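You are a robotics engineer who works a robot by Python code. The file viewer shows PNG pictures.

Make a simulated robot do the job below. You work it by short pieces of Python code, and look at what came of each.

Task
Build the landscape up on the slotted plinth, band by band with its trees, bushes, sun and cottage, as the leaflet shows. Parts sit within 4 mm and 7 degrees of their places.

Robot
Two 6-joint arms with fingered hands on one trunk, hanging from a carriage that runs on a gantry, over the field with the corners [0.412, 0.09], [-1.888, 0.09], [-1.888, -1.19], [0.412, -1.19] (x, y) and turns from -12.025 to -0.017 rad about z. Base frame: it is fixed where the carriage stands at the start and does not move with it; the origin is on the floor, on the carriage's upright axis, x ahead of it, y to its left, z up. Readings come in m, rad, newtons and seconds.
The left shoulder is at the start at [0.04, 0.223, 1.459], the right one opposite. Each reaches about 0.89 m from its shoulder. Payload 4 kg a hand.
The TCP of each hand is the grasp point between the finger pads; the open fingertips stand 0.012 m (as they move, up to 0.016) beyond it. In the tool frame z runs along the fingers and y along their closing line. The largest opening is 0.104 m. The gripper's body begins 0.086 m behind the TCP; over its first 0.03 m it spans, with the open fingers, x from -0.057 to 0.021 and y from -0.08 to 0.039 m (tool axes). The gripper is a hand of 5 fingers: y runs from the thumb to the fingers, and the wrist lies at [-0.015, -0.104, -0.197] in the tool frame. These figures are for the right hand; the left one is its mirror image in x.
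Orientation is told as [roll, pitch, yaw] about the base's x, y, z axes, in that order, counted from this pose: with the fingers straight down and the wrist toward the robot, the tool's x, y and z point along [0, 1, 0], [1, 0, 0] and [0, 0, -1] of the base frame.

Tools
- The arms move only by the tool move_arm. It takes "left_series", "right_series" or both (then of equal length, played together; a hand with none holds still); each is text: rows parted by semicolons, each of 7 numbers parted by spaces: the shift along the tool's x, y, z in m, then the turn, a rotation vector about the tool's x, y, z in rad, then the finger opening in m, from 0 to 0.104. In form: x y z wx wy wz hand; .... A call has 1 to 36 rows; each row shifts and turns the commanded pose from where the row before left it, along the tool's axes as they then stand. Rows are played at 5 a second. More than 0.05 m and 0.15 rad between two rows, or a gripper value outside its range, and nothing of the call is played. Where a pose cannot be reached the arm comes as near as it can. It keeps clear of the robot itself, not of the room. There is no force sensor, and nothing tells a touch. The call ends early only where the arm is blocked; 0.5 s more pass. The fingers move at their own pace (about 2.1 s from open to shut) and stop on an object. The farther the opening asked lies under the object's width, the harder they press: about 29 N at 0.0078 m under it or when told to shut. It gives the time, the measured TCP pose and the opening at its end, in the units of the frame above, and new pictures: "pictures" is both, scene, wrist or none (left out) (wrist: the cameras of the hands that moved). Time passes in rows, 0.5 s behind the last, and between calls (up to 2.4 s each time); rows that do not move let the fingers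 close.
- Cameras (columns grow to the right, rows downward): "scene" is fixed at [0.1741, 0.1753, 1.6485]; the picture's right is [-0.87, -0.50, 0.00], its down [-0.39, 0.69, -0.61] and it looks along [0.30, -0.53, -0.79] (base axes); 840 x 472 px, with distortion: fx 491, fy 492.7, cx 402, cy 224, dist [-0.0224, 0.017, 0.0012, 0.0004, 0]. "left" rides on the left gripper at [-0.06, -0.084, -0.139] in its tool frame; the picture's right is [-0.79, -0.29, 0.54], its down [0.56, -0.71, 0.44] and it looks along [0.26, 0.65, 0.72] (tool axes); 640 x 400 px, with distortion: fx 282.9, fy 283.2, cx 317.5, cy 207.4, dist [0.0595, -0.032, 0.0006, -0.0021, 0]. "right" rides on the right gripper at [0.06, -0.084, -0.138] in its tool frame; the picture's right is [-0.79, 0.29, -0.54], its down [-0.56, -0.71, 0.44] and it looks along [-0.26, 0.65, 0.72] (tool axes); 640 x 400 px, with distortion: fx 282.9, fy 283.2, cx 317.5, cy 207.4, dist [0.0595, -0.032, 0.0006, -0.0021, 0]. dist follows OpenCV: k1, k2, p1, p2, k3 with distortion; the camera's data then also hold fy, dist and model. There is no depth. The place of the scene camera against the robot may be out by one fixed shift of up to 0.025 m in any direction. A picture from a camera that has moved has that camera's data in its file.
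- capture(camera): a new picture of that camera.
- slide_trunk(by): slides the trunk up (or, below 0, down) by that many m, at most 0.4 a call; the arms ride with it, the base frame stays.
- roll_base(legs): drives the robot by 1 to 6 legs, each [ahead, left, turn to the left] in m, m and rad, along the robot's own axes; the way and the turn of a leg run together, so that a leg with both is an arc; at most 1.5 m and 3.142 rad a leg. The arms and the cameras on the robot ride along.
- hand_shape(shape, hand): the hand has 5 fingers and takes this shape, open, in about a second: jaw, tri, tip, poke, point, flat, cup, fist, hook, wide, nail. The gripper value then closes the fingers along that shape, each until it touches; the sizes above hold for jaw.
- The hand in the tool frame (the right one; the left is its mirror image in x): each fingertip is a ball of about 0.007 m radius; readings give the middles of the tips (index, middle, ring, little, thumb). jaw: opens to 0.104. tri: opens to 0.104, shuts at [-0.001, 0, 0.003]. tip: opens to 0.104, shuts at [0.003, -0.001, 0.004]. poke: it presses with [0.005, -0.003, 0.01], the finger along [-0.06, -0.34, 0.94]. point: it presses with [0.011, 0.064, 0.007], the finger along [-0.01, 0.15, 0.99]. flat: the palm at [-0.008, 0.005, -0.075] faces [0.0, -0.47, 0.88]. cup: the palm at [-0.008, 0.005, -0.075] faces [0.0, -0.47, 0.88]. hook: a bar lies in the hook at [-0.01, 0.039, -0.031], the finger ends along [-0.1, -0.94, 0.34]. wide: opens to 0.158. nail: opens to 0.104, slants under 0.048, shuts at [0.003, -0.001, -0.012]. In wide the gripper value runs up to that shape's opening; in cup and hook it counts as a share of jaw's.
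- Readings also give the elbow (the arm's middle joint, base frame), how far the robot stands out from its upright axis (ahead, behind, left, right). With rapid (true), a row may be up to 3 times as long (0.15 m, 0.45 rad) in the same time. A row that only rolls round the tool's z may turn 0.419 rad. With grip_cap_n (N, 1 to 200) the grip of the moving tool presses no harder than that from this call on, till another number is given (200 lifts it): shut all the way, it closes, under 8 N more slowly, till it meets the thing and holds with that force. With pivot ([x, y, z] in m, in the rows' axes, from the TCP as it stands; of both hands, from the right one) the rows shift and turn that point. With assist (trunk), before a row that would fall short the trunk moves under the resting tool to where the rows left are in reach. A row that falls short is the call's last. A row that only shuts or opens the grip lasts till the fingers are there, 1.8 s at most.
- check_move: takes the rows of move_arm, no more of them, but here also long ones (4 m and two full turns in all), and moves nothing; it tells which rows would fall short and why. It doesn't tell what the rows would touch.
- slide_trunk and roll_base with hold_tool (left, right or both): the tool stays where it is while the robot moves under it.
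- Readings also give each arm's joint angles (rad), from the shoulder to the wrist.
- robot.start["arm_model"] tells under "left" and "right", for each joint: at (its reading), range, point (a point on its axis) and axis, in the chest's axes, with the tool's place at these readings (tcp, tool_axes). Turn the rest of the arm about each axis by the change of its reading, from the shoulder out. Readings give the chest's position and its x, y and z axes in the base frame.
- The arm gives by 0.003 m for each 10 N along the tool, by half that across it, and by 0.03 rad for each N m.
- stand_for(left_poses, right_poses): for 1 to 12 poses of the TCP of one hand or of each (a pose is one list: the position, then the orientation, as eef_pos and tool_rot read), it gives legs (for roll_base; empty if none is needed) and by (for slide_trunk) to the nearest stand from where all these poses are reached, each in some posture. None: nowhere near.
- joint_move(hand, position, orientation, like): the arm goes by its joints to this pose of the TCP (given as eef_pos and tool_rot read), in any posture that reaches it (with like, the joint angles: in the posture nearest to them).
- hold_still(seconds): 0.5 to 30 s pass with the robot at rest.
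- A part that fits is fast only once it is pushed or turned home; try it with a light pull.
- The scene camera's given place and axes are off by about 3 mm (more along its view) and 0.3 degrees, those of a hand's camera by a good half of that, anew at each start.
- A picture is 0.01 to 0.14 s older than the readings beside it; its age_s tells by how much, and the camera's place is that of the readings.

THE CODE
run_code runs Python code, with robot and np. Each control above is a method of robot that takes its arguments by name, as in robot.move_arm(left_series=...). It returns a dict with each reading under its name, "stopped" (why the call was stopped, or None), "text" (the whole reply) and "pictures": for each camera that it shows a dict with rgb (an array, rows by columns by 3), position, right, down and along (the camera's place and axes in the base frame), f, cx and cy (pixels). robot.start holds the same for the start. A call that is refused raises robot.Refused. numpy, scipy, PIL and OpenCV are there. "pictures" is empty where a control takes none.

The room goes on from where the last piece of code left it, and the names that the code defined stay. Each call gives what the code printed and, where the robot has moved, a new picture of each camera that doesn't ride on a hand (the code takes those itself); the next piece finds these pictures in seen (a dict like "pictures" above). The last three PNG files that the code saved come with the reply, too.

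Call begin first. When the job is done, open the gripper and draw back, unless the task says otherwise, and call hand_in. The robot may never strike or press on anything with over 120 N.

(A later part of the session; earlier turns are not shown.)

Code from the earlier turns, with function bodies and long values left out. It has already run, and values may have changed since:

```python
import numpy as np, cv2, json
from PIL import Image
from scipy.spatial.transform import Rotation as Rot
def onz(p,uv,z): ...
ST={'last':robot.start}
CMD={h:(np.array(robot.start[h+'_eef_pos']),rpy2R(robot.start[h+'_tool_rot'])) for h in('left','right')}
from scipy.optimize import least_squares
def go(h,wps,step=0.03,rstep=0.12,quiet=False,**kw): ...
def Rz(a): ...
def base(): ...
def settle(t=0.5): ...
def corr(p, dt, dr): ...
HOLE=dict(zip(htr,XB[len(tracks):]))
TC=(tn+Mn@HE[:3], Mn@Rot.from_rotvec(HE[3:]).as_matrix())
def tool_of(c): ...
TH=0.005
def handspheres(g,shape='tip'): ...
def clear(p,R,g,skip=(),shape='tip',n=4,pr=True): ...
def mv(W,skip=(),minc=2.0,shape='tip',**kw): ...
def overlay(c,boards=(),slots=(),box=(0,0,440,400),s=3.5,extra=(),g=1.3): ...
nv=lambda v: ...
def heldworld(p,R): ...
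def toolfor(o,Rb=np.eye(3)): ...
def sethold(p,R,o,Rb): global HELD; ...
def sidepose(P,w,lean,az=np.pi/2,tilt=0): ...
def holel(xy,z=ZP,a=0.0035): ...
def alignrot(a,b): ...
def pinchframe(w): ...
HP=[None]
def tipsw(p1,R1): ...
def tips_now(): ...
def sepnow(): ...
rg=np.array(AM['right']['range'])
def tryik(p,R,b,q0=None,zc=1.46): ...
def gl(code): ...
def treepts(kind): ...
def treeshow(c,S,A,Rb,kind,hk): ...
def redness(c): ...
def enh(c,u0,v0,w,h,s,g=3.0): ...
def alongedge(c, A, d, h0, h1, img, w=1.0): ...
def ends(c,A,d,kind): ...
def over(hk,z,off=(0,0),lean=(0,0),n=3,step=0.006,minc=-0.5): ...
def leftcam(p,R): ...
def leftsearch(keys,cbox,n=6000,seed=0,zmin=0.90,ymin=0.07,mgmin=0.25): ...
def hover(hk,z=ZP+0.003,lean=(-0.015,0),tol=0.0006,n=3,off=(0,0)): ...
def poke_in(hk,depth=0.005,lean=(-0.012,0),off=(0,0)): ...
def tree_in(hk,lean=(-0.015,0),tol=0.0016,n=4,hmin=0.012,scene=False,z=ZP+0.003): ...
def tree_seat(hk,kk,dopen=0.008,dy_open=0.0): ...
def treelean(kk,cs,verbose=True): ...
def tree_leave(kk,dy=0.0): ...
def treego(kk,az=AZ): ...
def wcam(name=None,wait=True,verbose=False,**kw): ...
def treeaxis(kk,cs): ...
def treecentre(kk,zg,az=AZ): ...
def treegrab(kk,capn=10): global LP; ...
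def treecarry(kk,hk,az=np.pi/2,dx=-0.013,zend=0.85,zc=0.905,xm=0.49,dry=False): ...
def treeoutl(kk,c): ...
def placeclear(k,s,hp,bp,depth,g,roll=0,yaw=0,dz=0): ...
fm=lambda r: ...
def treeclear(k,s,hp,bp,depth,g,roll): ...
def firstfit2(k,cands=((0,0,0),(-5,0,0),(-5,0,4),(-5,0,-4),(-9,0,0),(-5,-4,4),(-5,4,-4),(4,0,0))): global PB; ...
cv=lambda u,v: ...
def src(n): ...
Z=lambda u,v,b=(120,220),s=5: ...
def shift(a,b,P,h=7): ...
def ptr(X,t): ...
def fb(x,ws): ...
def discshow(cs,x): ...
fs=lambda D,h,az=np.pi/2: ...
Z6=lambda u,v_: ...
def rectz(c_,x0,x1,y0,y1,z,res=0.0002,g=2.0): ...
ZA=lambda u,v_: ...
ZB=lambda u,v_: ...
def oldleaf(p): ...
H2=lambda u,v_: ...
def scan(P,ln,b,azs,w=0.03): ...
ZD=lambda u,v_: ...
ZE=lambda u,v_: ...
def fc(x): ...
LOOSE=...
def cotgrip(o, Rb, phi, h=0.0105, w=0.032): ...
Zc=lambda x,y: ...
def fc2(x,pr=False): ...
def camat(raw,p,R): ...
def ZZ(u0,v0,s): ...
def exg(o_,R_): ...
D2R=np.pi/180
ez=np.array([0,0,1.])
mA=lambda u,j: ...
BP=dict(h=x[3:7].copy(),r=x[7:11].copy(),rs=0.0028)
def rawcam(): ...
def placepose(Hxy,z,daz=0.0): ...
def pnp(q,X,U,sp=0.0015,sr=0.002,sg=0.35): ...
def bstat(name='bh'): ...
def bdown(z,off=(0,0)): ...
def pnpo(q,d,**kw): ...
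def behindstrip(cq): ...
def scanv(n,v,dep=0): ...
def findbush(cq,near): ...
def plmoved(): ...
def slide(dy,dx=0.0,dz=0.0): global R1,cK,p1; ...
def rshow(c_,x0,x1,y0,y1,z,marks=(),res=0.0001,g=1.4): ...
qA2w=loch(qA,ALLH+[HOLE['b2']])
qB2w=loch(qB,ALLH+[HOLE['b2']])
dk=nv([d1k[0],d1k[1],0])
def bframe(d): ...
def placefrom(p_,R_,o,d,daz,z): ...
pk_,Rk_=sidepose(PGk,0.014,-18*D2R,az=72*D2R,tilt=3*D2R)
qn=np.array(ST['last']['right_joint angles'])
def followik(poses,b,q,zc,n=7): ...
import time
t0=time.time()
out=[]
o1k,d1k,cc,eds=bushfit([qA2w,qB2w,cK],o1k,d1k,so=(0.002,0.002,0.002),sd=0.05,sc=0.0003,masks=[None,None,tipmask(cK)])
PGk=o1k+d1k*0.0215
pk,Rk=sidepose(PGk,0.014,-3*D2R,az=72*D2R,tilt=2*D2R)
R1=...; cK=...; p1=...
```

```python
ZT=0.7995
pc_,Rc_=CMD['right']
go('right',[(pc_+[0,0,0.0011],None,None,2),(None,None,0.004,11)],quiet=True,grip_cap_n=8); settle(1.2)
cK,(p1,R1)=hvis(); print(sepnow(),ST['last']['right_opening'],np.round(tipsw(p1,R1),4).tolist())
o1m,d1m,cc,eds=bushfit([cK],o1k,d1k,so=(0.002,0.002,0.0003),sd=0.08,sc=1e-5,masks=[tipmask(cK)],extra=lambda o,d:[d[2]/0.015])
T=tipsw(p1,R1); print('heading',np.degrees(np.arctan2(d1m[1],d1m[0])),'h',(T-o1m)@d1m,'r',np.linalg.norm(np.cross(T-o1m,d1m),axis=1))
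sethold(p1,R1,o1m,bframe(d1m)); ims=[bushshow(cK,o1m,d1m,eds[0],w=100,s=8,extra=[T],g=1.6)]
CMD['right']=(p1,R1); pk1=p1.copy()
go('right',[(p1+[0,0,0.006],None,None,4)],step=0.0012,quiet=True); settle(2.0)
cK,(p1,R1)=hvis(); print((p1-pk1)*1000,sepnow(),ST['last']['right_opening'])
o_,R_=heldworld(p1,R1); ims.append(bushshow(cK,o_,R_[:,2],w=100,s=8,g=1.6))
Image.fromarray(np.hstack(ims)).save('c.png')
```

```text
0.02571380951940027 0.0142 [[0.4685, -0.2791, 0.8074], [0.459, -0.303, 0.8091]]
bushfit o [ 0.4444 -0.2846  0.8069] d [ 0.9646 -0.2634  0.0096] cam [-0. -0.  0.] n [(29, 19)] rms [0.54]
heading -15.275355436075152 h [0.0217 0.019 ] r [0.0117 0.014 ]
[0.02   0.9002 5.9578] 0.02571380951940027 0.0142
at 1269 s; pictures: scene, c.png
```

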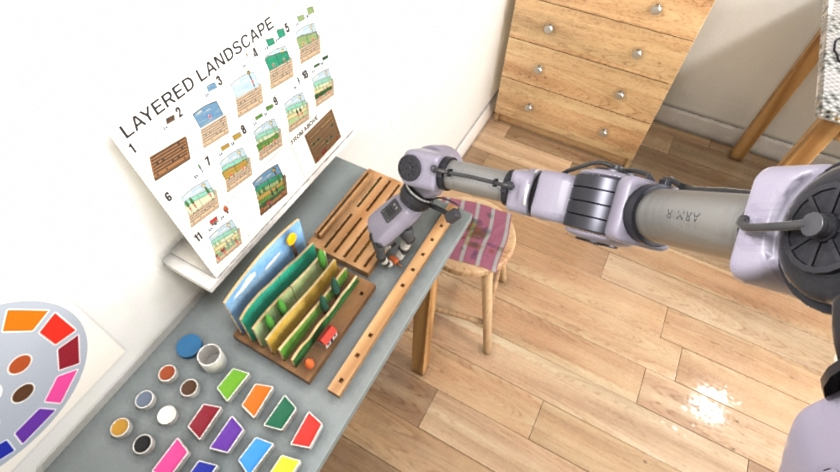

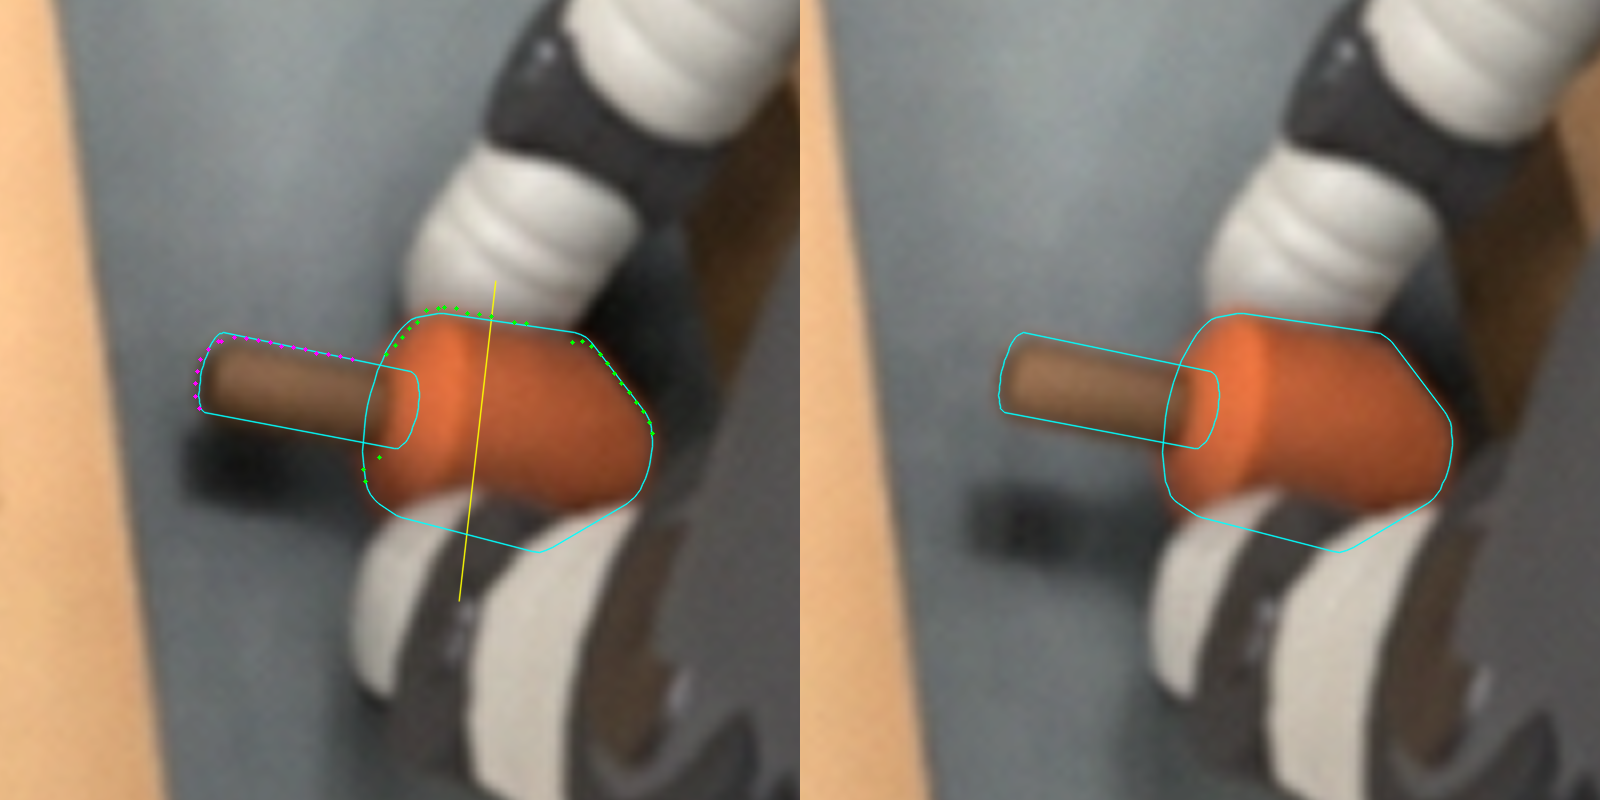

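```python
LOOSE['bush1']=None; HP[0]=(np.array([[0,0,0.003],[0,0,0.009],[0,0,0.021],[0,0,0.026]]),np.array([0.003,0.003,0.008,0.008]))
CMD['right']=(p1,R1); o_,R_=heldworld(p1,R1)
dG=nv([0.008,-1,0]); RbG=bframe(dG); CG=np.array([0.5058,-0.31,0.8278])
def crownpose(C_,Rb_): return toolfor(np.array(C_)-Rb_[:,2]*0.0215,Rb_)
W=[(p1+[0,0,0.028],R1,None,1),crownpose((0.47,-0.298,0.845),bframe(nv([np.cos(-0.9),np.sin(-0.9),0])))+(None,),crownpose((0.478,-0.305,0.845),RbG)+(None,),crownpose(CG+[0,0,0.012],RbG)+(None,3)]
mv(W,minc=3,step=0.004,rstep=0.06)
cK,(p1,R1)=hvis(True); CMD['right']=(p1,R1); print(sepnow(),tips_now()[[0,4]])
o_,R_=heldworld(p1,R1); o2,d2,ed=bushlat(cK,o_,R_[:,2]); print(o2+d2*0.0215,d2)
GL=[np.array([[0.5058+0.008*(-0.31-y)+s*0.0037,y,0.821] for y in np.linspace(-0.245,-0.346,8)]) for s in (-1,1)]
Image.fromarray(bushshow(cK,o2,d2,ed,w=130,s=7,g=1.6,extra=GL)).save('c.png')
```

```text
path clearance (9.5, 'table', 'held')
right t=1277.7 pos [ 0.5055 -0.3159  0.8436] rpy [ 0.053  0.013 -0.343] open 0.0143 err [-0.1 -3.2 -0.6] [-0.    -0.005 -0.004] stopped None
loch: too few 0
0.025410430929049592 [[ 0.0061  0.0105  0.0042]
 [ 0.0009 -0.0143  0.0023]]
bushlat [-0.1 -0.6] 3.9 n 33 22
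[ 0.5058 -0.3119  0.8395] [-0.0542 -0.9982 -0.0239]
at 1278 s; pictures: scene, c.png
```

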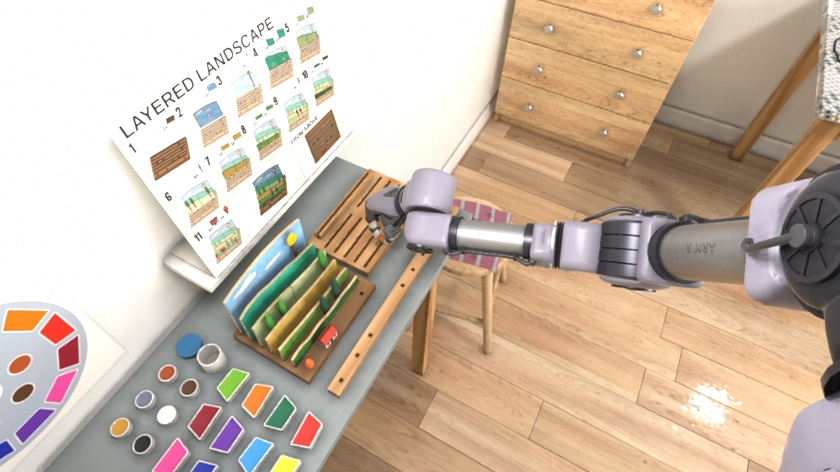

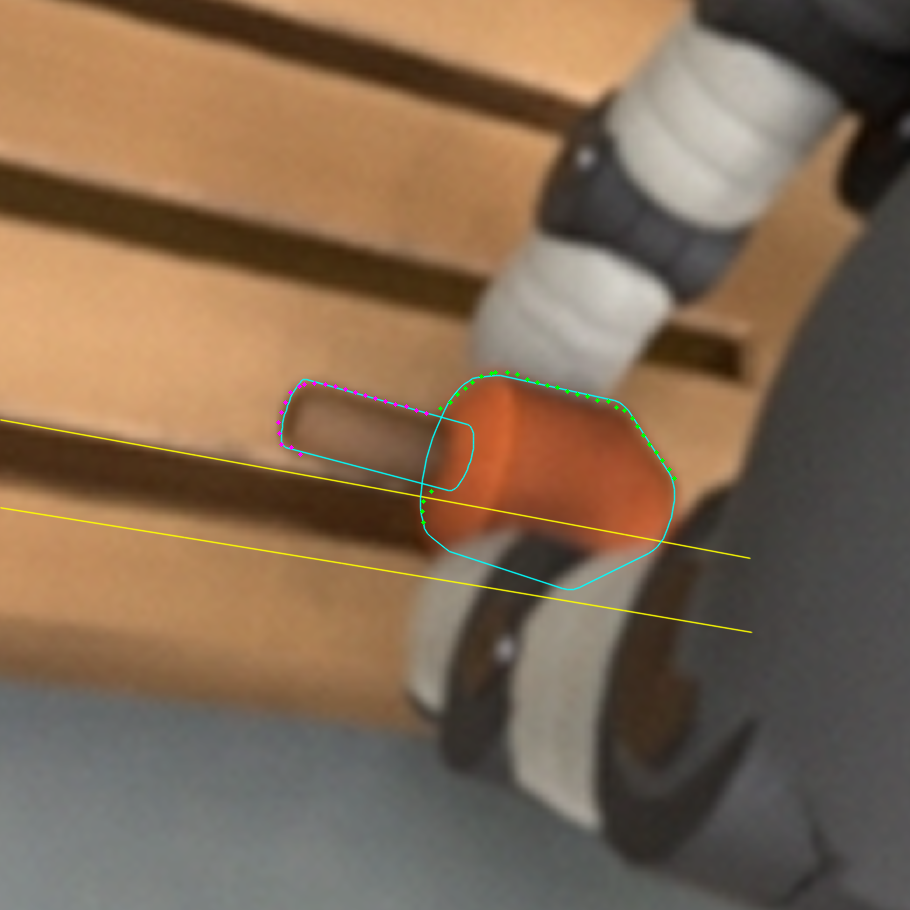

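```python
Zq=ZZ(0,0,2.2)
GE=[onz(qA2w,Zq(*uv),0.820) for uv in ((358,455),(382,398),(404,348),(422,302),(440,263),(635,539),(641,488),(645,440),(648,399),(653,360))]+[onz(qA2w,Zq(310,482),0.821)]
print(np.round(GE,4))
setref(qA2w,GE)
def gvis(verbose=False):
    q=rawcam(); o=locref(q,verbose)
    if o is None: print('lost'); o=q; o['ny']=0
    return o,tool_of(o)
cK,(p1,R1)=gvis(True); CMD['right']=(p1,R1)
o_,R_=heldworld(p1,R1); o2,d2,ed=bushlat(cK,o_,R_[:,2]); print(o2+d2*0.0215,d2); sethold(p1,R1,o2,alignrot(R_[:,2],d2)@R_)
Image.fromarray(overlay(cK,box=(100,60,320,280),s=3.5,g=1.4,extra=GL+[l for m in GE for l in holel(m,z=m[2],a=0.002)])).save('c.png')
```

```text
[[ 0.5049 -0.2456  0.82  ]
 [ 0.5287 -0.2454  0.82  ]
 [ 0.5526 -0.2454  0.82  ]
 [ 0.5769 -0.2449  0.82  ]
 [ 0.6007 -0.2453  0.82  ]
 [ 0.5064 -0.346   0.82  ]
 [ 0.5302 -0.3461  0.82  ]
 [ 0.5549 -0.3454  0.82  ]
 [ 0.578  -0.3445  0.82  ]
 [ 0.6027 -0.3448  0.82  ]
 [ 0.4908 -0.237   0.821 ]]
locref 7 [0.98, 0.99, 0.98, 0.99, 0.99, 0.99, 0.93] corr [-1.2  1.  -1.  -0.9 -1.9 -1.1] rms 0.39
bushlat [ 0.1 -0.2] 1.8 n 32 20
[ 0.5037 -0.3124  0.8397] [-0.0232 -0.9997 -0.0117]
at 1279 s; pictures: scene, c.png
```

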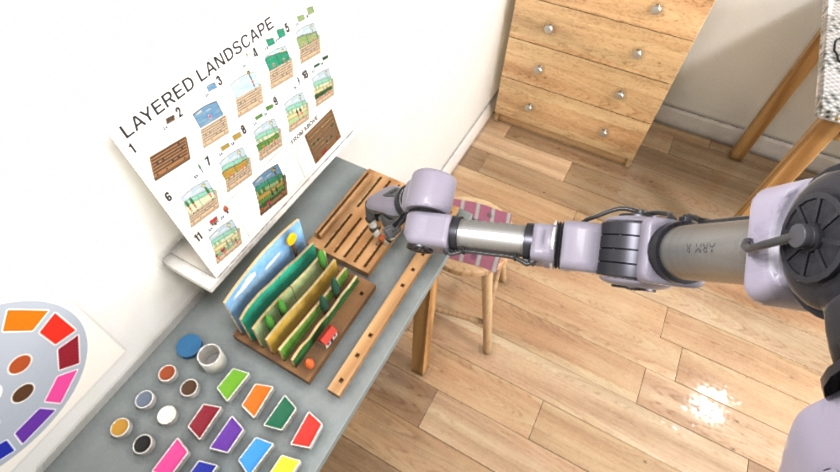

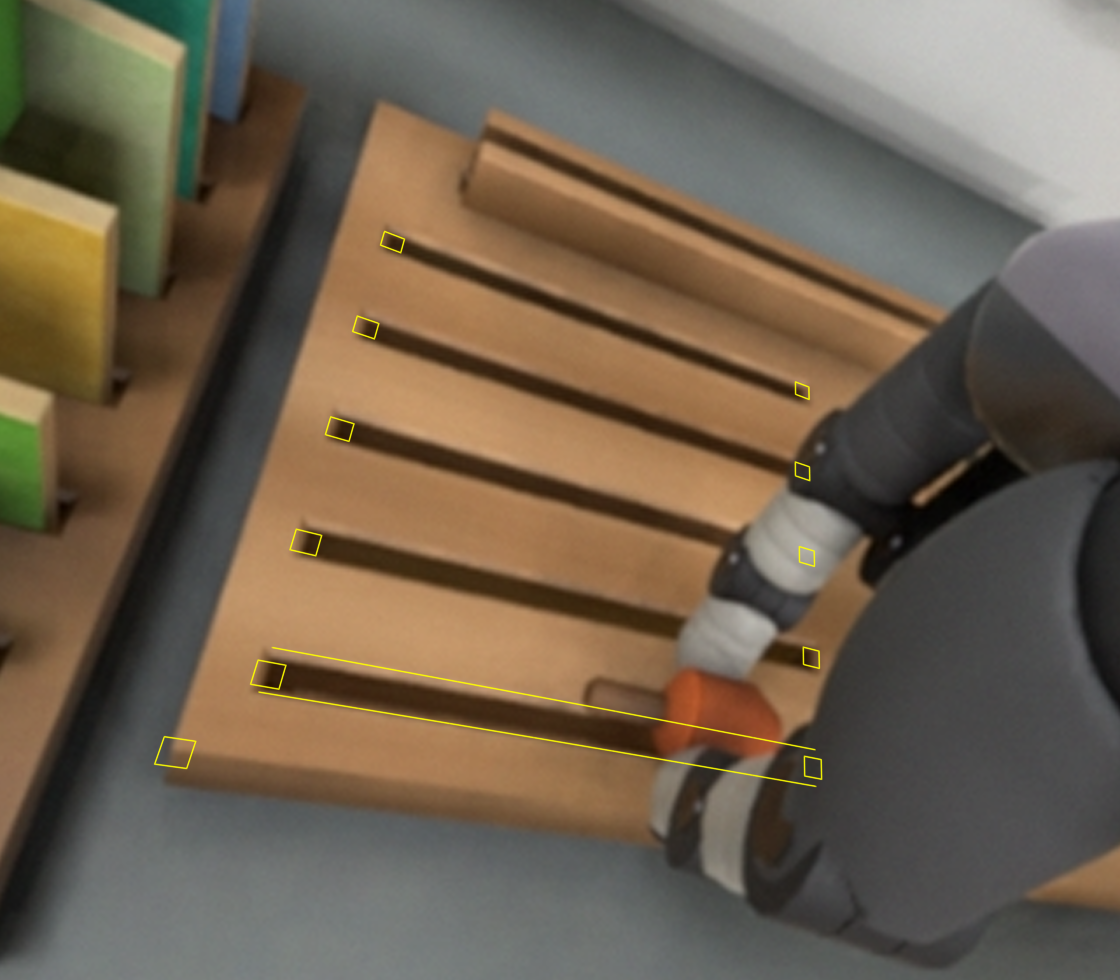

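```python
setref(cK,GE); ims=[]
for dz in (0.005,0.002,0.0003):
    tg,Rt=crownpose(CG+[0,0,dz],RbG)
    go('right',[(tg,Rt,None,4)],step=0.002,quiet=True); cK,(p1,R1)=gvis(); e=p1-tg; CMD['right']=(p1,R1)
    print(dz,'err',np.round(e*1000,1),cK['ny'],np.round(tipsw(p1,R1),4).tolist(),sepnow())
    if e[2]>0.001 and dz<0.004: break
o_,R_=heldworld(p1,R1); o2,d2,ed=bushlat(cK,o_,R_[:,2]); print(o2+d2*0.0215,d2)
Image.fromarray(bushshow(cK,o2,d2,ed,w=110,s=8,g=1.6,extra=GL)).save('c.png')
```

```text
0.005 err [ 0.  -0.1 -0.4] 6 [[0.5176, -0.3101, 0.8329], [0.4921, -0.3082, 0.8347]] 0.02572022550445466
0.002 err [ 0.1 -0.1 -0.6] 6 [[0.5178, -0.31, 0.8297], [0.4922, -0.3081, 0.8315]] 0.02572022550445466
0.0003 err [ 0.2 -0.   0.6] 6 [[0.5177, -0.31, 0.829], [0.4922, -0.3081, 0.831]] 0.02572022550445466
bushlat [0.  0.3] 0.5 n 31 17
[ 0.5059 -0.3103  0.8288] [-0.0004 -1.      0.0011]
at 1283 s; pictures: scene, c.png
```

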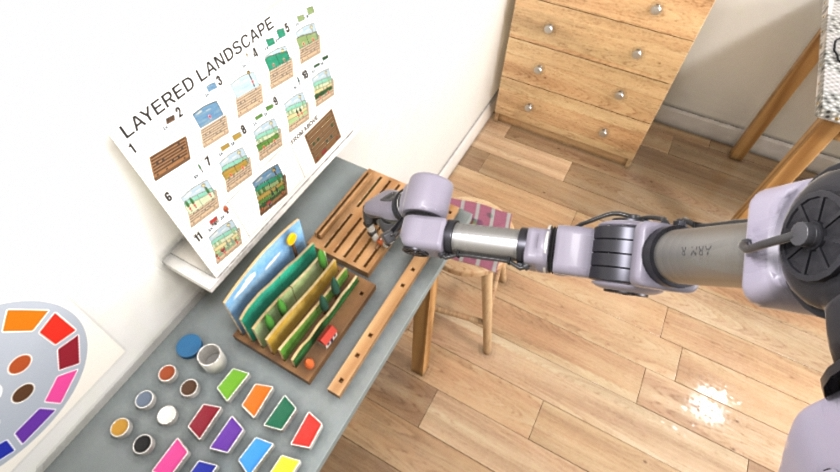

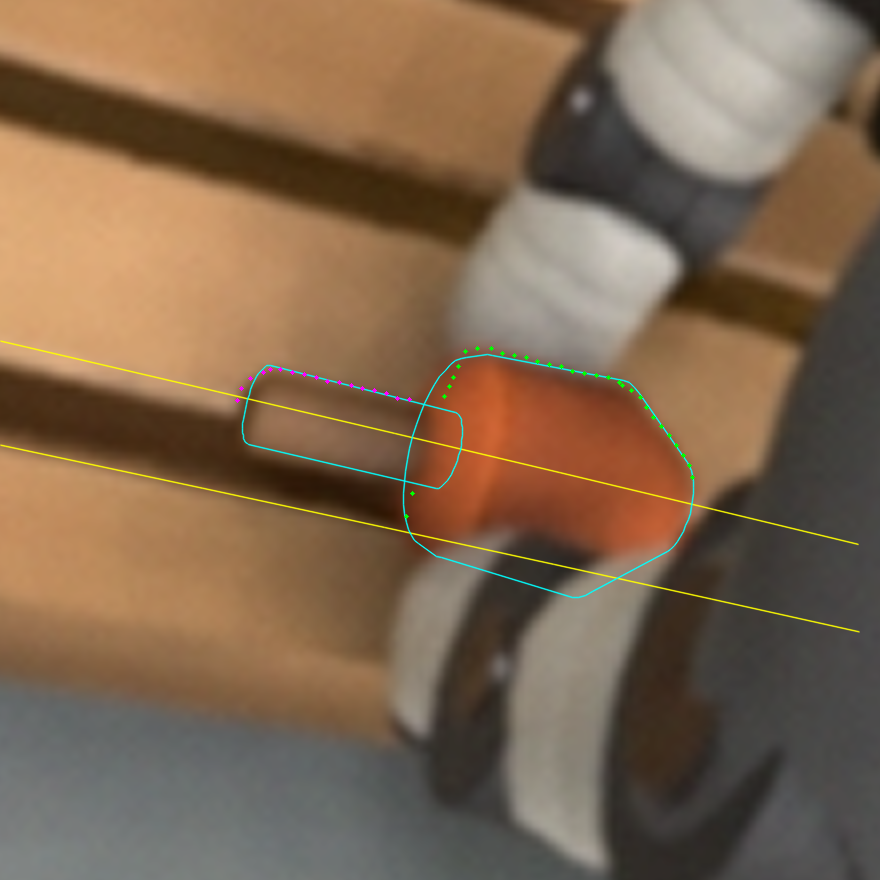

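```python
go('right',[(p1+[0,0,0.0004],None,0.0175,5)],quiet=True); settle(0.8); print(sepnow())
go('right',[(None,None,0.024,5)],quiet=True); settle(0.8); print(sepnow()); HP[0]=None
assert sepnow()>0.034
cK,(p1,R1)=gvis(); CMD['right']=(p1,R1)
def cradlefit(cs,o,d,**kw):
    return bushfit(cs,o,d,so=(0.0015,0.003,0.001),sd=0.05,sc=0.0002,masks=[tipmask(c_) for c_ in cs],extra=lambda o,d:[((o+d*0.0215)[0]-0.5058)/0.0004],**kw)
oR,dR,cc,eds=cradlefit([cK],CG-dG*0.0215,dG); print(oR+dR*0.0215,dR); LOOSE['bush1']=(oR,dR); cRel=cK
im0=bushshow(cK,oR,dR,eds[0],w=110,s=8,g=1.6,extra=GL)
go('right',[(p1+[0,0,0.012],None,None,1),(p1+[0,0,0.03],None,None,3)],step=0.005,quiet=True)
cK,(p1,R1)=gvis(); CMD['right']=(p1,R1); cRel2=cK
Image.fromarray(np.hstack([im0,bushshow(cK,oR,dR,w=110,s=8,g=1.6,extra=GL)])).save('c.png')
qn=np.array(ST['last']['right_joint angles']); bb=base(); zc=ST['last']['chest position'][2]
for ln in (-30,-35,-40,-45,-50):
  for tl in (0,-4):
    p_,R_=sidepose(oR+dR*0.0225+[0,0,0.0012],0.014,ln*D2R,az=0,tilt=tl*D2R); print('pick',ln,tl,tryik(p_,R_,bb,qn,zc)); clear(p_,R_,0.022,skip=('bush1',),n=2)
    S_,r_,N_=handspheres(0.012); P_=p_+S_@R_.T; low=P_[:,2]-r_-0.821; print('   lows',{n:round(float(min(l for l,m in zip(low,N_) if m.startswith(n)))*1000,1) for n in ('index','thumb','middle','ring','little')})
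  p2_,R2_=placefrom(p_,R_,oR,dR,0,0.8095); print('   place cam',np.round(p2_+R2_@TC[0],3),tryik(p2_,R2_,bb,np.array([-0.11,0.65,0,1.43,1.52,-0.6,-1.78]),zc)); clear(p2_,R2_,0.012,skip=('bush1',),n=3)
```

```text
0.029321152774063983
0.039524928842440694
bushfit o [ 0.5079 -0.288   0.8244] d [-0.0743 -0.9943  0.0769] cam [ 0.   0.1 -0.1] n [(45, 17)] rms [0.74]
[ 0.5063 -0.3093  0.8261] [-0.0743 -0.9943  0.0769]
pick -30 0 (array([ 0.06,  0.72,  0.  ,  1.06,  1.19, -0.63,  0.21]), np.float64(0.0), 1.02)
[(-1.7, 'rack', 'index0'), (19.8, 'table', 'index0')]
   lows {'index': -1.2, 'thumb': -1.8, 'middle': 16.6, 'ring': 13.2, 'little': 12.8}
pick -30 -4 (array([ 0.02,  0.73,  0.  ,  1.08,  1.24, -0.54,  0.16]), np.float64(0.0), 1.05)
[(-0.4, 'rack', 'index0'), (19.0, 'table', 'thumb0')]
   lows {'index': -0.2, 'thumb': -2.8, 'middle': 18.4, 'ring': 14.3, 'little': 12.9}
   place cam [ 0.319 -0.259  0.853] (array([-0.18,  0.65,  0.  ,  1.36,  2.18, -0.42, -2.66]), np.float64(0.0), 0.34)
[(2.9, 'plinth', 'thumb0'), (14.1, 'dgR', 'thumb0'), (24.4, 'table', 'thumb0')]
pick -35 0 (array([ 0.11,  0.74,  0.  ,  0.96,  1.4 , -0.66,  0.05]), np.float64(0.0), 0.92)
[(-1.8, 'rack', 'index0'), (19.7, 'table', 'index0')]
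   lows {'index': -1.2, 'thumb': -1.8, 'middle': 13.4, 'ring': 8.7, 'little': 6.8}
pick -35 -4 (array([ 0.07,  0.75,  0.  ,  0.98,  1.48, -0.58, -0.03]), np.float64(0.0), 0.95)
[(-0.6, 'rack', 'index0'), (19.2, 'table', 'thumb0')]
   lows {'index': -0.3, 'thumb': -2.7, 'middle': 15.2, 'ring': 9.9, 'little': 6.9}
   place cam [ 0.321 -0.258  0.866] (array([-0.19,  0.64,  0.  ,  1.43,  1.87, -0.41, -2.31]), np.float64(0.0), 0.69)
[(2.9, 'plinth', 'thumb0'), (14.1, 'dgR', 'thumb0'), (24.4, 'table', 'thumb0')]
pick -40 0 (array([ 0.19,  0.75,  0.  ,  0.81,  1.59, -0.72, -0.12]), np.float64(0.0), 0.78)
[(-1.9, 'rack', 'index0'), (19.6, 'table', 'index0')]
   lows {'index': -1.3, 'thumb': -1.7, 'middle': 10.1, 'ring': 4.2, 'little': 0.7}
pick -40 -4 (array([ 0.15,  0.75,  0.  ,  0.83,  1.7 , -0.67, -0.23]), np.float64(0.0), 0.79)
[(-0.7, 'rack', 'index0'), (19.4, 'table', 'thumb0')]
   lows {'index': -0.3, 'thumb': -2.7, 'middle': 12.0, 'ring': 5.3, 'little': 0.8}
   place cam [ 0.325 -0.257  0.88 ] (array([-0.18,  0.63,  0.  ,  1.46,  1.62, -0.44, -2.03]), np.float64(0.0), 0.97)
[(3.0, 'plinth', 'thumb0'), (14.2, 'dgR', 'thumb0'), (24.5, 'table', 'thumb0')]
pick -45 0 (array([ 0.34,  0.74,  0.  ,  0.53,  1.74, -0.84, -0.35]), np.float64(0.0), 0.5)
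[(-5.4, 'rack', 'little1'), (16.1, 'table', 'little1')]
   lows {'index': -1.3, 'thumb': -1.6, 'middle': 6.8, 'ring': -0.4, 'little': -5.4}
pick -45 -4 (array([ 0.31,  0.75,  0.  ,  0.55,  1.85, -0.81, -0.45]), np.float64(0.0), 0.51)
[(-5.3, 'rack', 'little1'), (16.2, 'table', 'little1')]
   lows {'index': -0.3, 'thumb': -2.6, 'middle': 8.6, 'ring': 0.7, 'little': -5.3}
   place cam [ 0.329 -0.256  0.893] (array([-0.16,  0.63,  0.  ,  1.48,  1.46, -0.51, -1.82]), np.float64(0.0), 0.99)
[(3.0, 'plinth', 'thumb0'), (14.3, 'dgR', 'thumb0'), (24.5, 'table', 'thumb0')]
pick -50 0 (array([ 0.43,  0.74,  0.  ,  0.37,  1.82, -0.91, -0.45]), np.float64(8.2), 0.34)
[(-11.5, 'rack', 'little1'), (10.0, 'table', 'little1')]
   lows {'index': -1.3, 'thumb': -1.5, 'middle': 3.4, 'ring': -5.0, 'little': -11.5}
pick -50 -4 (array([ 0.41,  0.75,  0.  ,  0.37,  1.92, -0.89, -0.56]), np.float64(8.4), 0.33)
[(-11.3, 'rack', 'little1'), (10.2, 'table', 'little1')]
   lows {'index': -0.3, 'thumb': -2.5, 'middle': 5.2, 'ring': -3.9, 'little': -11.3}
   place cam [ 0.334 -0.255  0.906] (array([-0.13,  0.62,  0.  ,  1.48,  1.35, -0.59, -1.68]), np.float64(0.0), 1.02)
[(3.0, 'plinth', 'thumb0'), (14.4, 'dgR', 'thumb0'), (22.3, 'd1', 'ring1')]
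at 1290 s; pictures: scene, c.png
```

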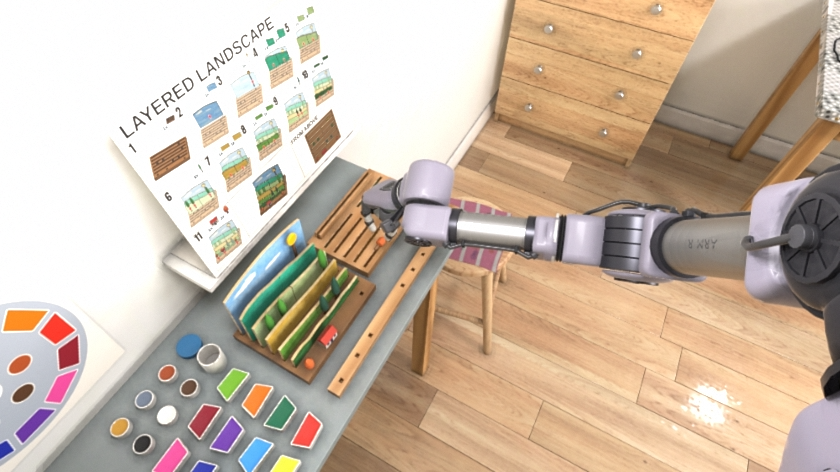

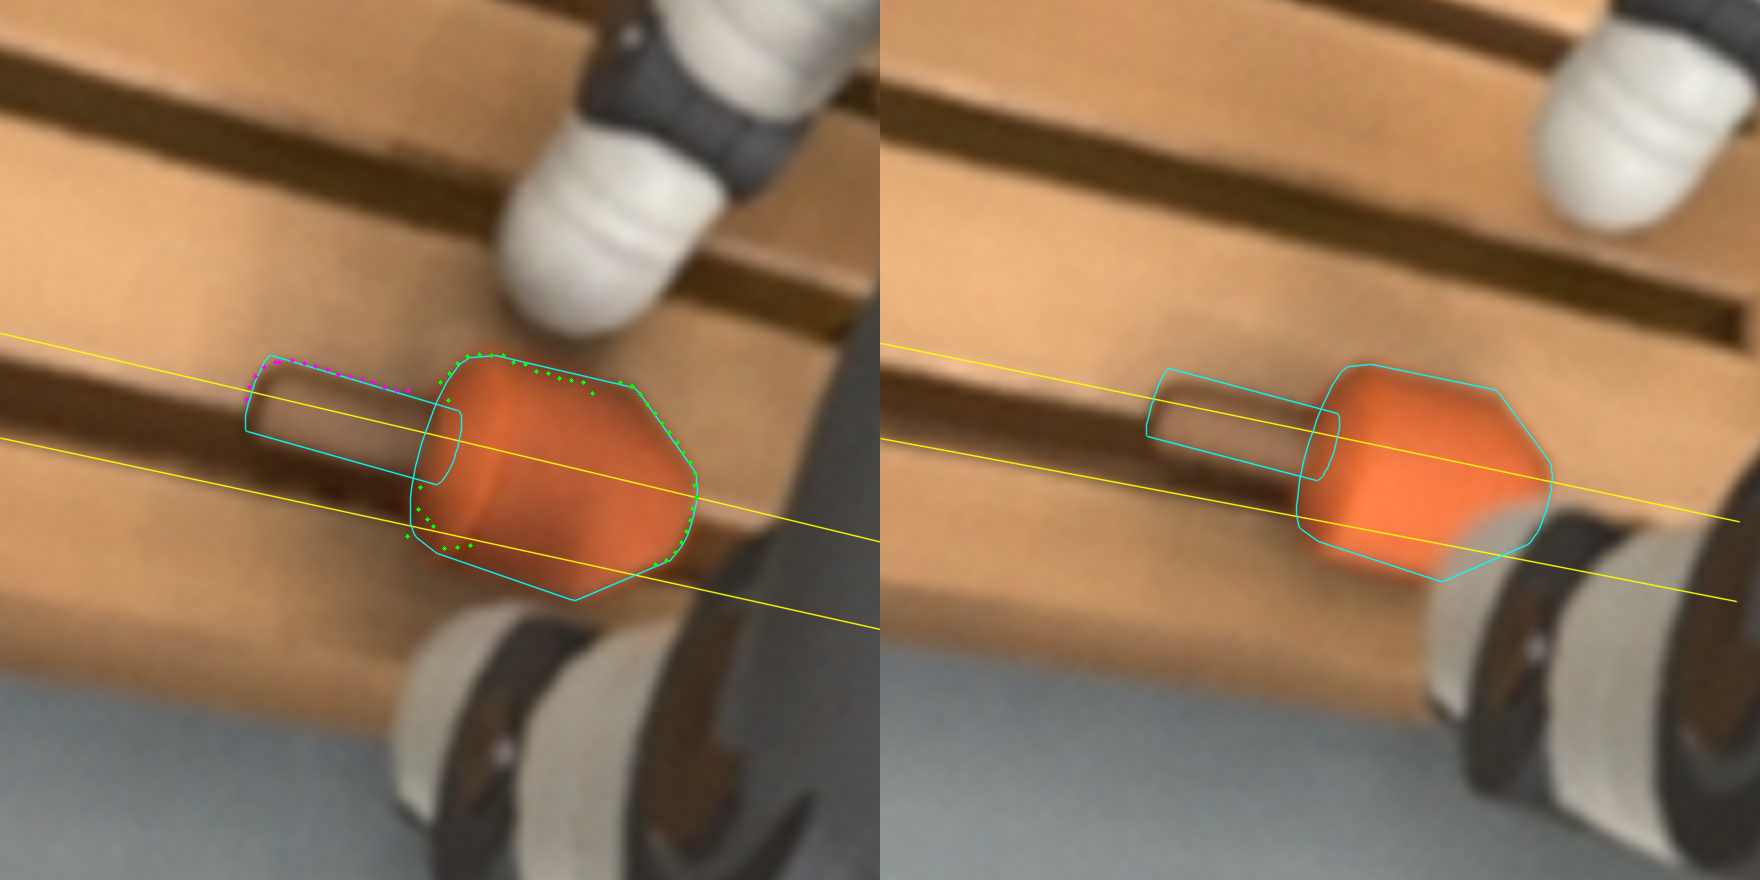

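```python
cs=[qA2w,qB2w]; x=np.r_[o1k,0,0,BP['h'],BP['r'],BP['rs'],np.zeros(6)]; x[5:9]=[0.0145,0.0165,0.0272,0.0338]; x[9:13]=[0.005,0.008,0.0077,0.0038]; a_=nv(np.cross(ez,d1k))
for it in range(3):
    BP=dict(h=x[5:9].copy(),r=x[9:13].copy(),rs=x[13]); cc=[corr(c_,x[14+3*i:17+3*i],np.zeros(3)) for i,c_ in enumerate(cs)]
    dd=lambda x:nv(d1k+a_*x[3]*30+ez*x[4]*30)
    eds=[bushedges(c_,x[:3],dd(x),rng=2.5) for c_ in cc]
    def f(x):
        bp=dict(h=x[5:9],r=x[9:13],rs=x[13])
        return np.r_[np.concatenate([bushres(corr(c_,x[14+3*i:17+3*i],np.zeros(3)),eds[i],x[:3],dd(x),bp)/0.4 for i,c_ in enumerate(cs)]),x[14:]/0.0003,(x[5]-0.0145)/0.001,(x[9]-0.005)/0.001]
    x=least_squares(f,x,x_scale=1e-3,loss='soft_l1').x
print(np.round(x*1000,1),dd(x)); BP=dict(h=x[5:9].copy(),r=x[9:13].copy(),rs=x[13])
im0=bushshow(corr(qA2w,x[14:17],np.zeros(3)),x[:3],dd(x),eds[0],w=80,g=1.6)
oR=np.array([0.5058,-0.3095,0.8275])-dG*0.0215; LOOSE['bush1']=(oR,dG)
LNR=-37*D2R
pk,Rk=sidepose(oR+dG*0.0225+[0,0,0.0012],0.014,LNR,az=0,tilt=1*D2R)
mv([sidepose((0.503,-0.312,0.858),0.014,LNR/2,az=0)+(None,),(pk+[0,0,0.022],Rk,0.023,3)],minc=4,step=0.008,rstep=0.08)
q=rawcam(); o=locref(q,True); cK=o if o is not None else q; p1,R1=tool_of(cK); CMD['right']=(p1,R1); print(ST['last']['right_joint angles'],(p1-pk)*1000)
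Image.fromarray(np.hstack([im0,bushshow(cK,oR,dG,w=100,s=8,g=1.6,extra=GL)])).save('c.png')
Image.fromarray(overlay(cK,box=(60,60,360,340),s=3,g=1.4,extra=GL+[l for m in GE for l in holel(m,z=m[2],a=0.002)])).save('b.png')
```

```text
[ 443.1 -283.4  808.8    0.3   -0.    14.    15.6   27.5   33.2    5.3    7.8    7.6    3.8    2.9   -0.    -0.     0.1    0.    -0.1   -0.1] [ 0.9596 -0.2815 -0.0047]
path clearance (13.6, 'bush1', 'index0')
right t=1292.4 pos [ 0.5065 -0.3148  0.8531] rpy [ 0.634  0.167 -0.252] open 0.0239 err [1.2 0.2 1.7] [0.007 0.001 0.006] stopped None
locref 5 [0.98, 0.98, 0.99, 0.99, 0.99] corr [-1.5  1.9  0.4 -1.3 -0.5  0.2] rms 0.09
[0.059, 0.794, 0.0, 1.045, 1.431, -0.689, 0.136] [ 0.0416  0.9014 22.0768]
at 1293 s; pictures: scene, c.png, b.png
```

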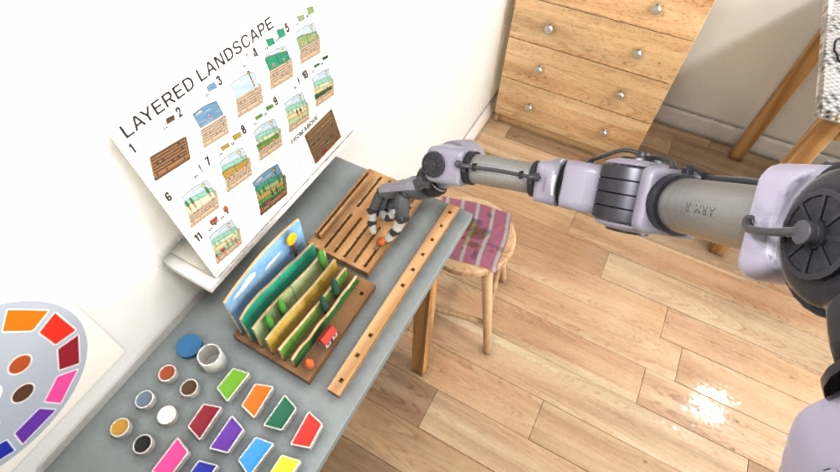

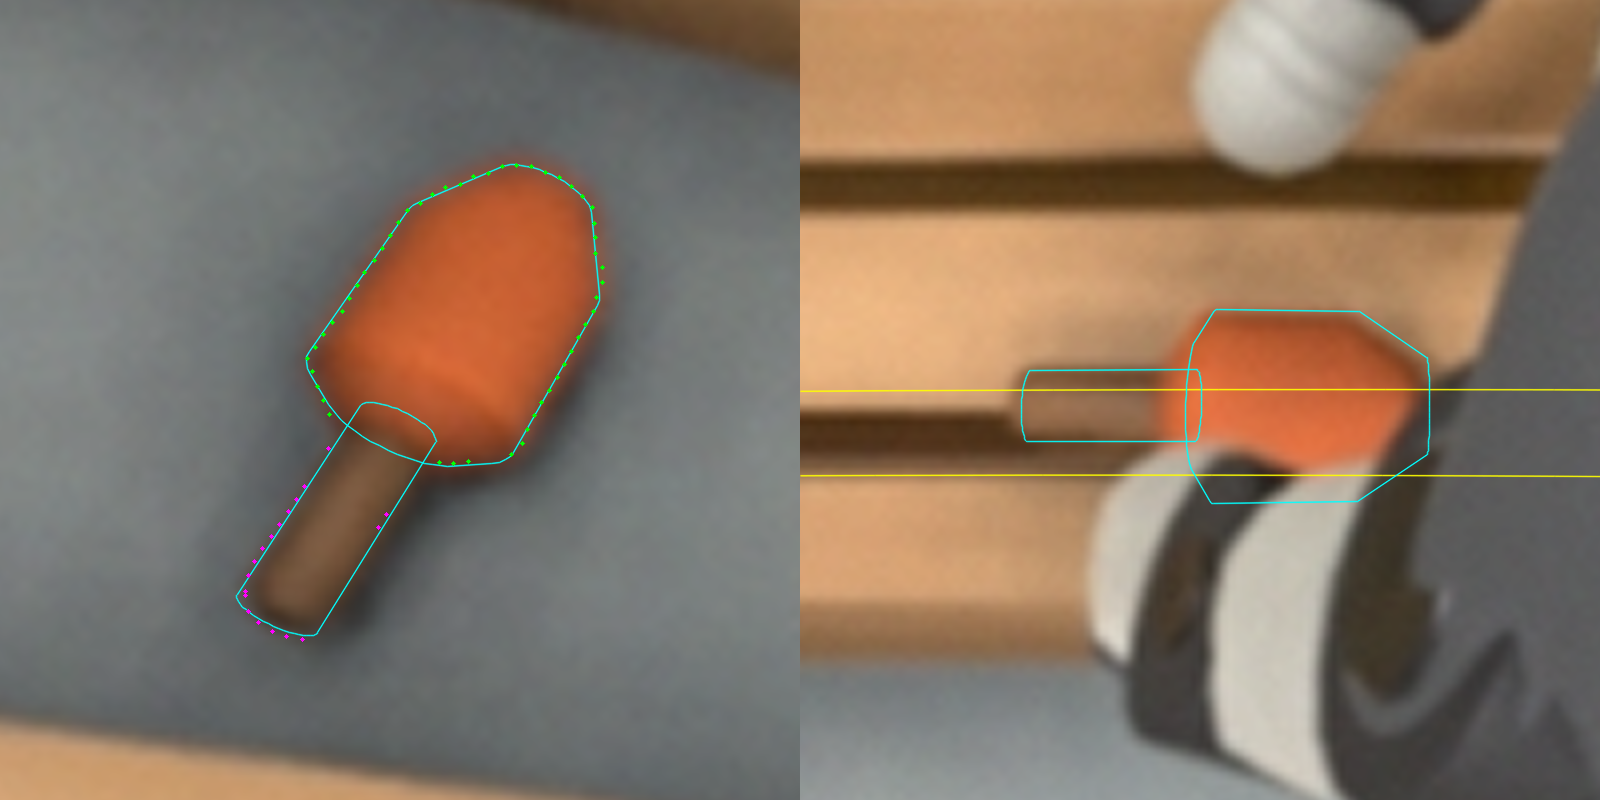

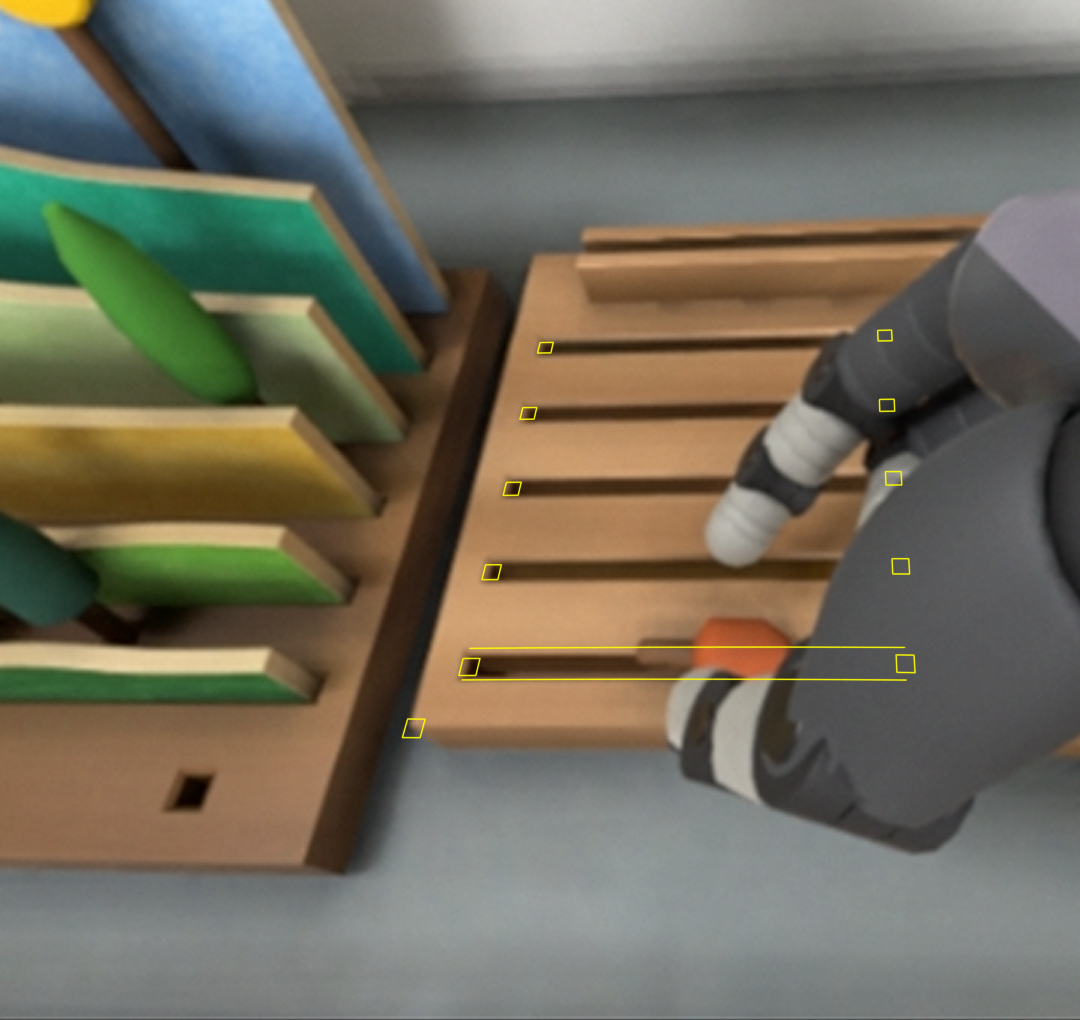

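```python
setref(cK,GE[:5]+GE[10:]+[HOLE['b2']])
def cradlefit(cs,o,d,**kw):
    return bushfit(cs,o,d,so=(0.0015,0.003,0.0008),sd=0.03,sc=0.0003,masks=[tipmask(c_) for c_ in cs],extra=lambda o,d:[((o+d*0.0215)[0]-0.5058)/0.0004,(d[0]-0.008)/0.01],**kw)
oR,dR,cc,eds=cradlefit([cRel,cRel2,cK],oR,dG); print(oR+dR*0.0215,dR); LOOSE['bush1']=(oR,dR)
PGr=oR+dR*0.022; PGr[2]=0.8280; PGr[0]=0.5052
pk,Rk=sidepose(PGr,0.014,LNR,az=0,tilt=1*D2R)
for dz in (0.010,0.004,0.002,0.0007):
    CMD['right']=(p1,R1); tg=pk+[0,0,dz]
    go('right',[(tg,Rk,None,4)],step=0.003,quiet=True); cK,(p1,R1)=gvis(); e=p1-tg
    print(dz,'err',np.round(e*1000,1),cK['ny'],np.round(tipsw(p1,R1),4).tolist(),tips_now()[[0,4]].tolist())
    if e[2]>0.001 and dz<0.005: break
clear(p1,R1,0.023,skip=('bush1',))
Image.fromarray(bushshow(cK,oR,dR,w=110,s=8,extra=[tipsw(p1,R1)]+GL,g=1.6)).save('c.png')
```

```text
bushfit o [ 0.506  -0.2872  0.8285] d [-0.0162 -0.9998 -0.0091] cam [-0.   0.  -0.  -0.1  0.   0.   0.1 -0.1  0. ] n [(45, 18), (36, 15), (28, 16)] rms [0.91, 0.58, 0.33]
[ 0.5056 -0.3087  0.8283] [-0.0162 -0.9998 -0.0091]
0.01 err [ 0.   0.5 -0.1] 7 [[0.5244, -0.3105, 0.8364], [0.4851, -0.3062, 0.8388]] [[0.0067, 0.0184, 0.0038], [-0.0003, -0.0205, 0.0037]]
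0.004 err [ 0.1 -0.1  0.2] 7 [[0.5244, -0.3111, 0.8307], [0.4852, -0.3068, 0.8331]] [[0.0067, 0.0184, 0.0038], [-0.0003, -0.0205, 0.0037]]
0.002 err [ 0.8  0.2 -0.2] 7 [[0.5251, -0.3105, 0.8285], [0.4858, -0.3066, 0.8306]] [[0.0067, 0.0184, 0.0038], [-0.0003, -0.0205, 0.0037]]
0.0007 err [-0.7 -0.8  1.1] 7 [[0.5236, -0.3117, 0.8283], [0.4843, -0.3074, 0.8308]] [[0.0067, 0.0184, 0.0038], [-0.0003, -0.0205, 0.0037]]
[(0.2, 'rack', 'index0'), (21.7, 'table', 'index0'), (42.8, 'strip', 'thumb0'), (77.5, 'plinth', 'thumb0')]
at 1299 s; pictures: scene, c.png
```

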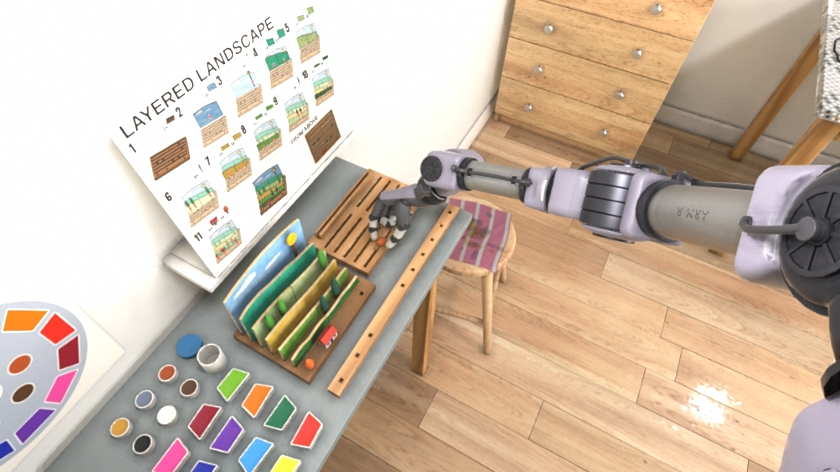

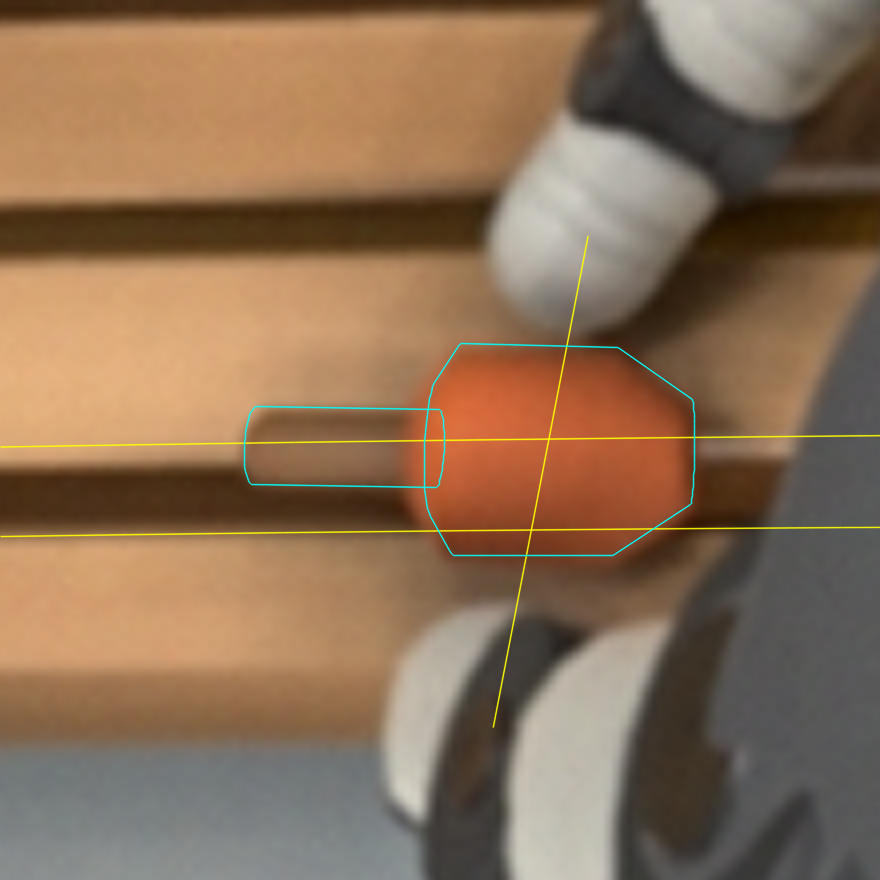

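```python
pc_,Rc_=CMD['right']; CMD['right']=(p1+(pc_-p1)*[0,0,1],R1); T=tipsw(p1,R1)
Q=Rot.from_rotvec(np.array([0,-1.5*D2R,0])).as_matrix(); print((Q@(T[1]-T[0])-(T[1]-T[0]))*1000)
pn=T[0]+Q@(p1-T[0])+[0.0008,0,0.0003]
go('right',[(pn,Q@R1,None,3)],quiet=True); cK,(p1,R1)=gvis(); print(np.round(tipsw(p1,R1),4).tolist()); cPre=cK
go('right',[(None,None,0.004,11)],quiet=True,grip_cap_n=8); settle(1.2)
cK,(p1,R1)=gvis(); print(sepnow(),ST['last']['right_opening'],np.round(tipsw(p1,R1),4).tolist())
o1m,d1m,cc,eds=bushfit([cK],oR,dR,so=(0.001,0.002,0.0003),sd=0.06,sc=1e-5,masks=[tipmask(cK)],extra=lambda o,d:[d[2]/0.015])
T=tipsw(p1,R1); print('heading',np.degrees(np.arctan2(d1m[1],d1m[0])),'h',(T-o1m)@d1m,'r',np.linalg.norm(np.cross(T-o1m,d1m),axis=1))
sethold(p1,R1,o1m,bframe(d1m)); ims=[bushshow(cK,o1m,d1m,eds[0],w=100,s=8,extra=[T],g=1.6)]; cCl=cK
CMD['right']=(p1,R1); pk1=p1.copy()
go('right',[(p1+[0,0,0.007],None,None,4)],step=0.0012,quiet=True); settle(2.0)
cK,(p1,R1)=gvis(); print((p1-pk1)*1000,sepnow(),ST['last']['right_opening'])
o_,R_=heldworld(p1,R1); ims.append(bushshow(cK,o_,R_[:,2],w=100,s=8,g=1.6))
Image.fromarray(np.hstack(ims)).save('c.png')
```

```text
[-0.0518 -0.     -1.0273]
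[[0.5249, -0.3113, 0.8286], [0.4856, -0.307, 0.8303]]
0.026646951045100824 0.0104 [[0.518, -0.3099, 0.8288], [0.4914, -0.3088, 0.8296]]
bushfit o [ 0.5042 -0.2875  0.8281] d [-0.0022 -1.      0.0065] cam [-0. -0.  0.] n [(32, 18)] rms [0.7]
heading -90.12511416946073 h [0.0224 0.0213] r [0.0138 0.0129]
[-0.2738 -0.2446  6.5001] 0.026646951045100824 0.0102
at 1309 s; pictures: scene, c.png
```

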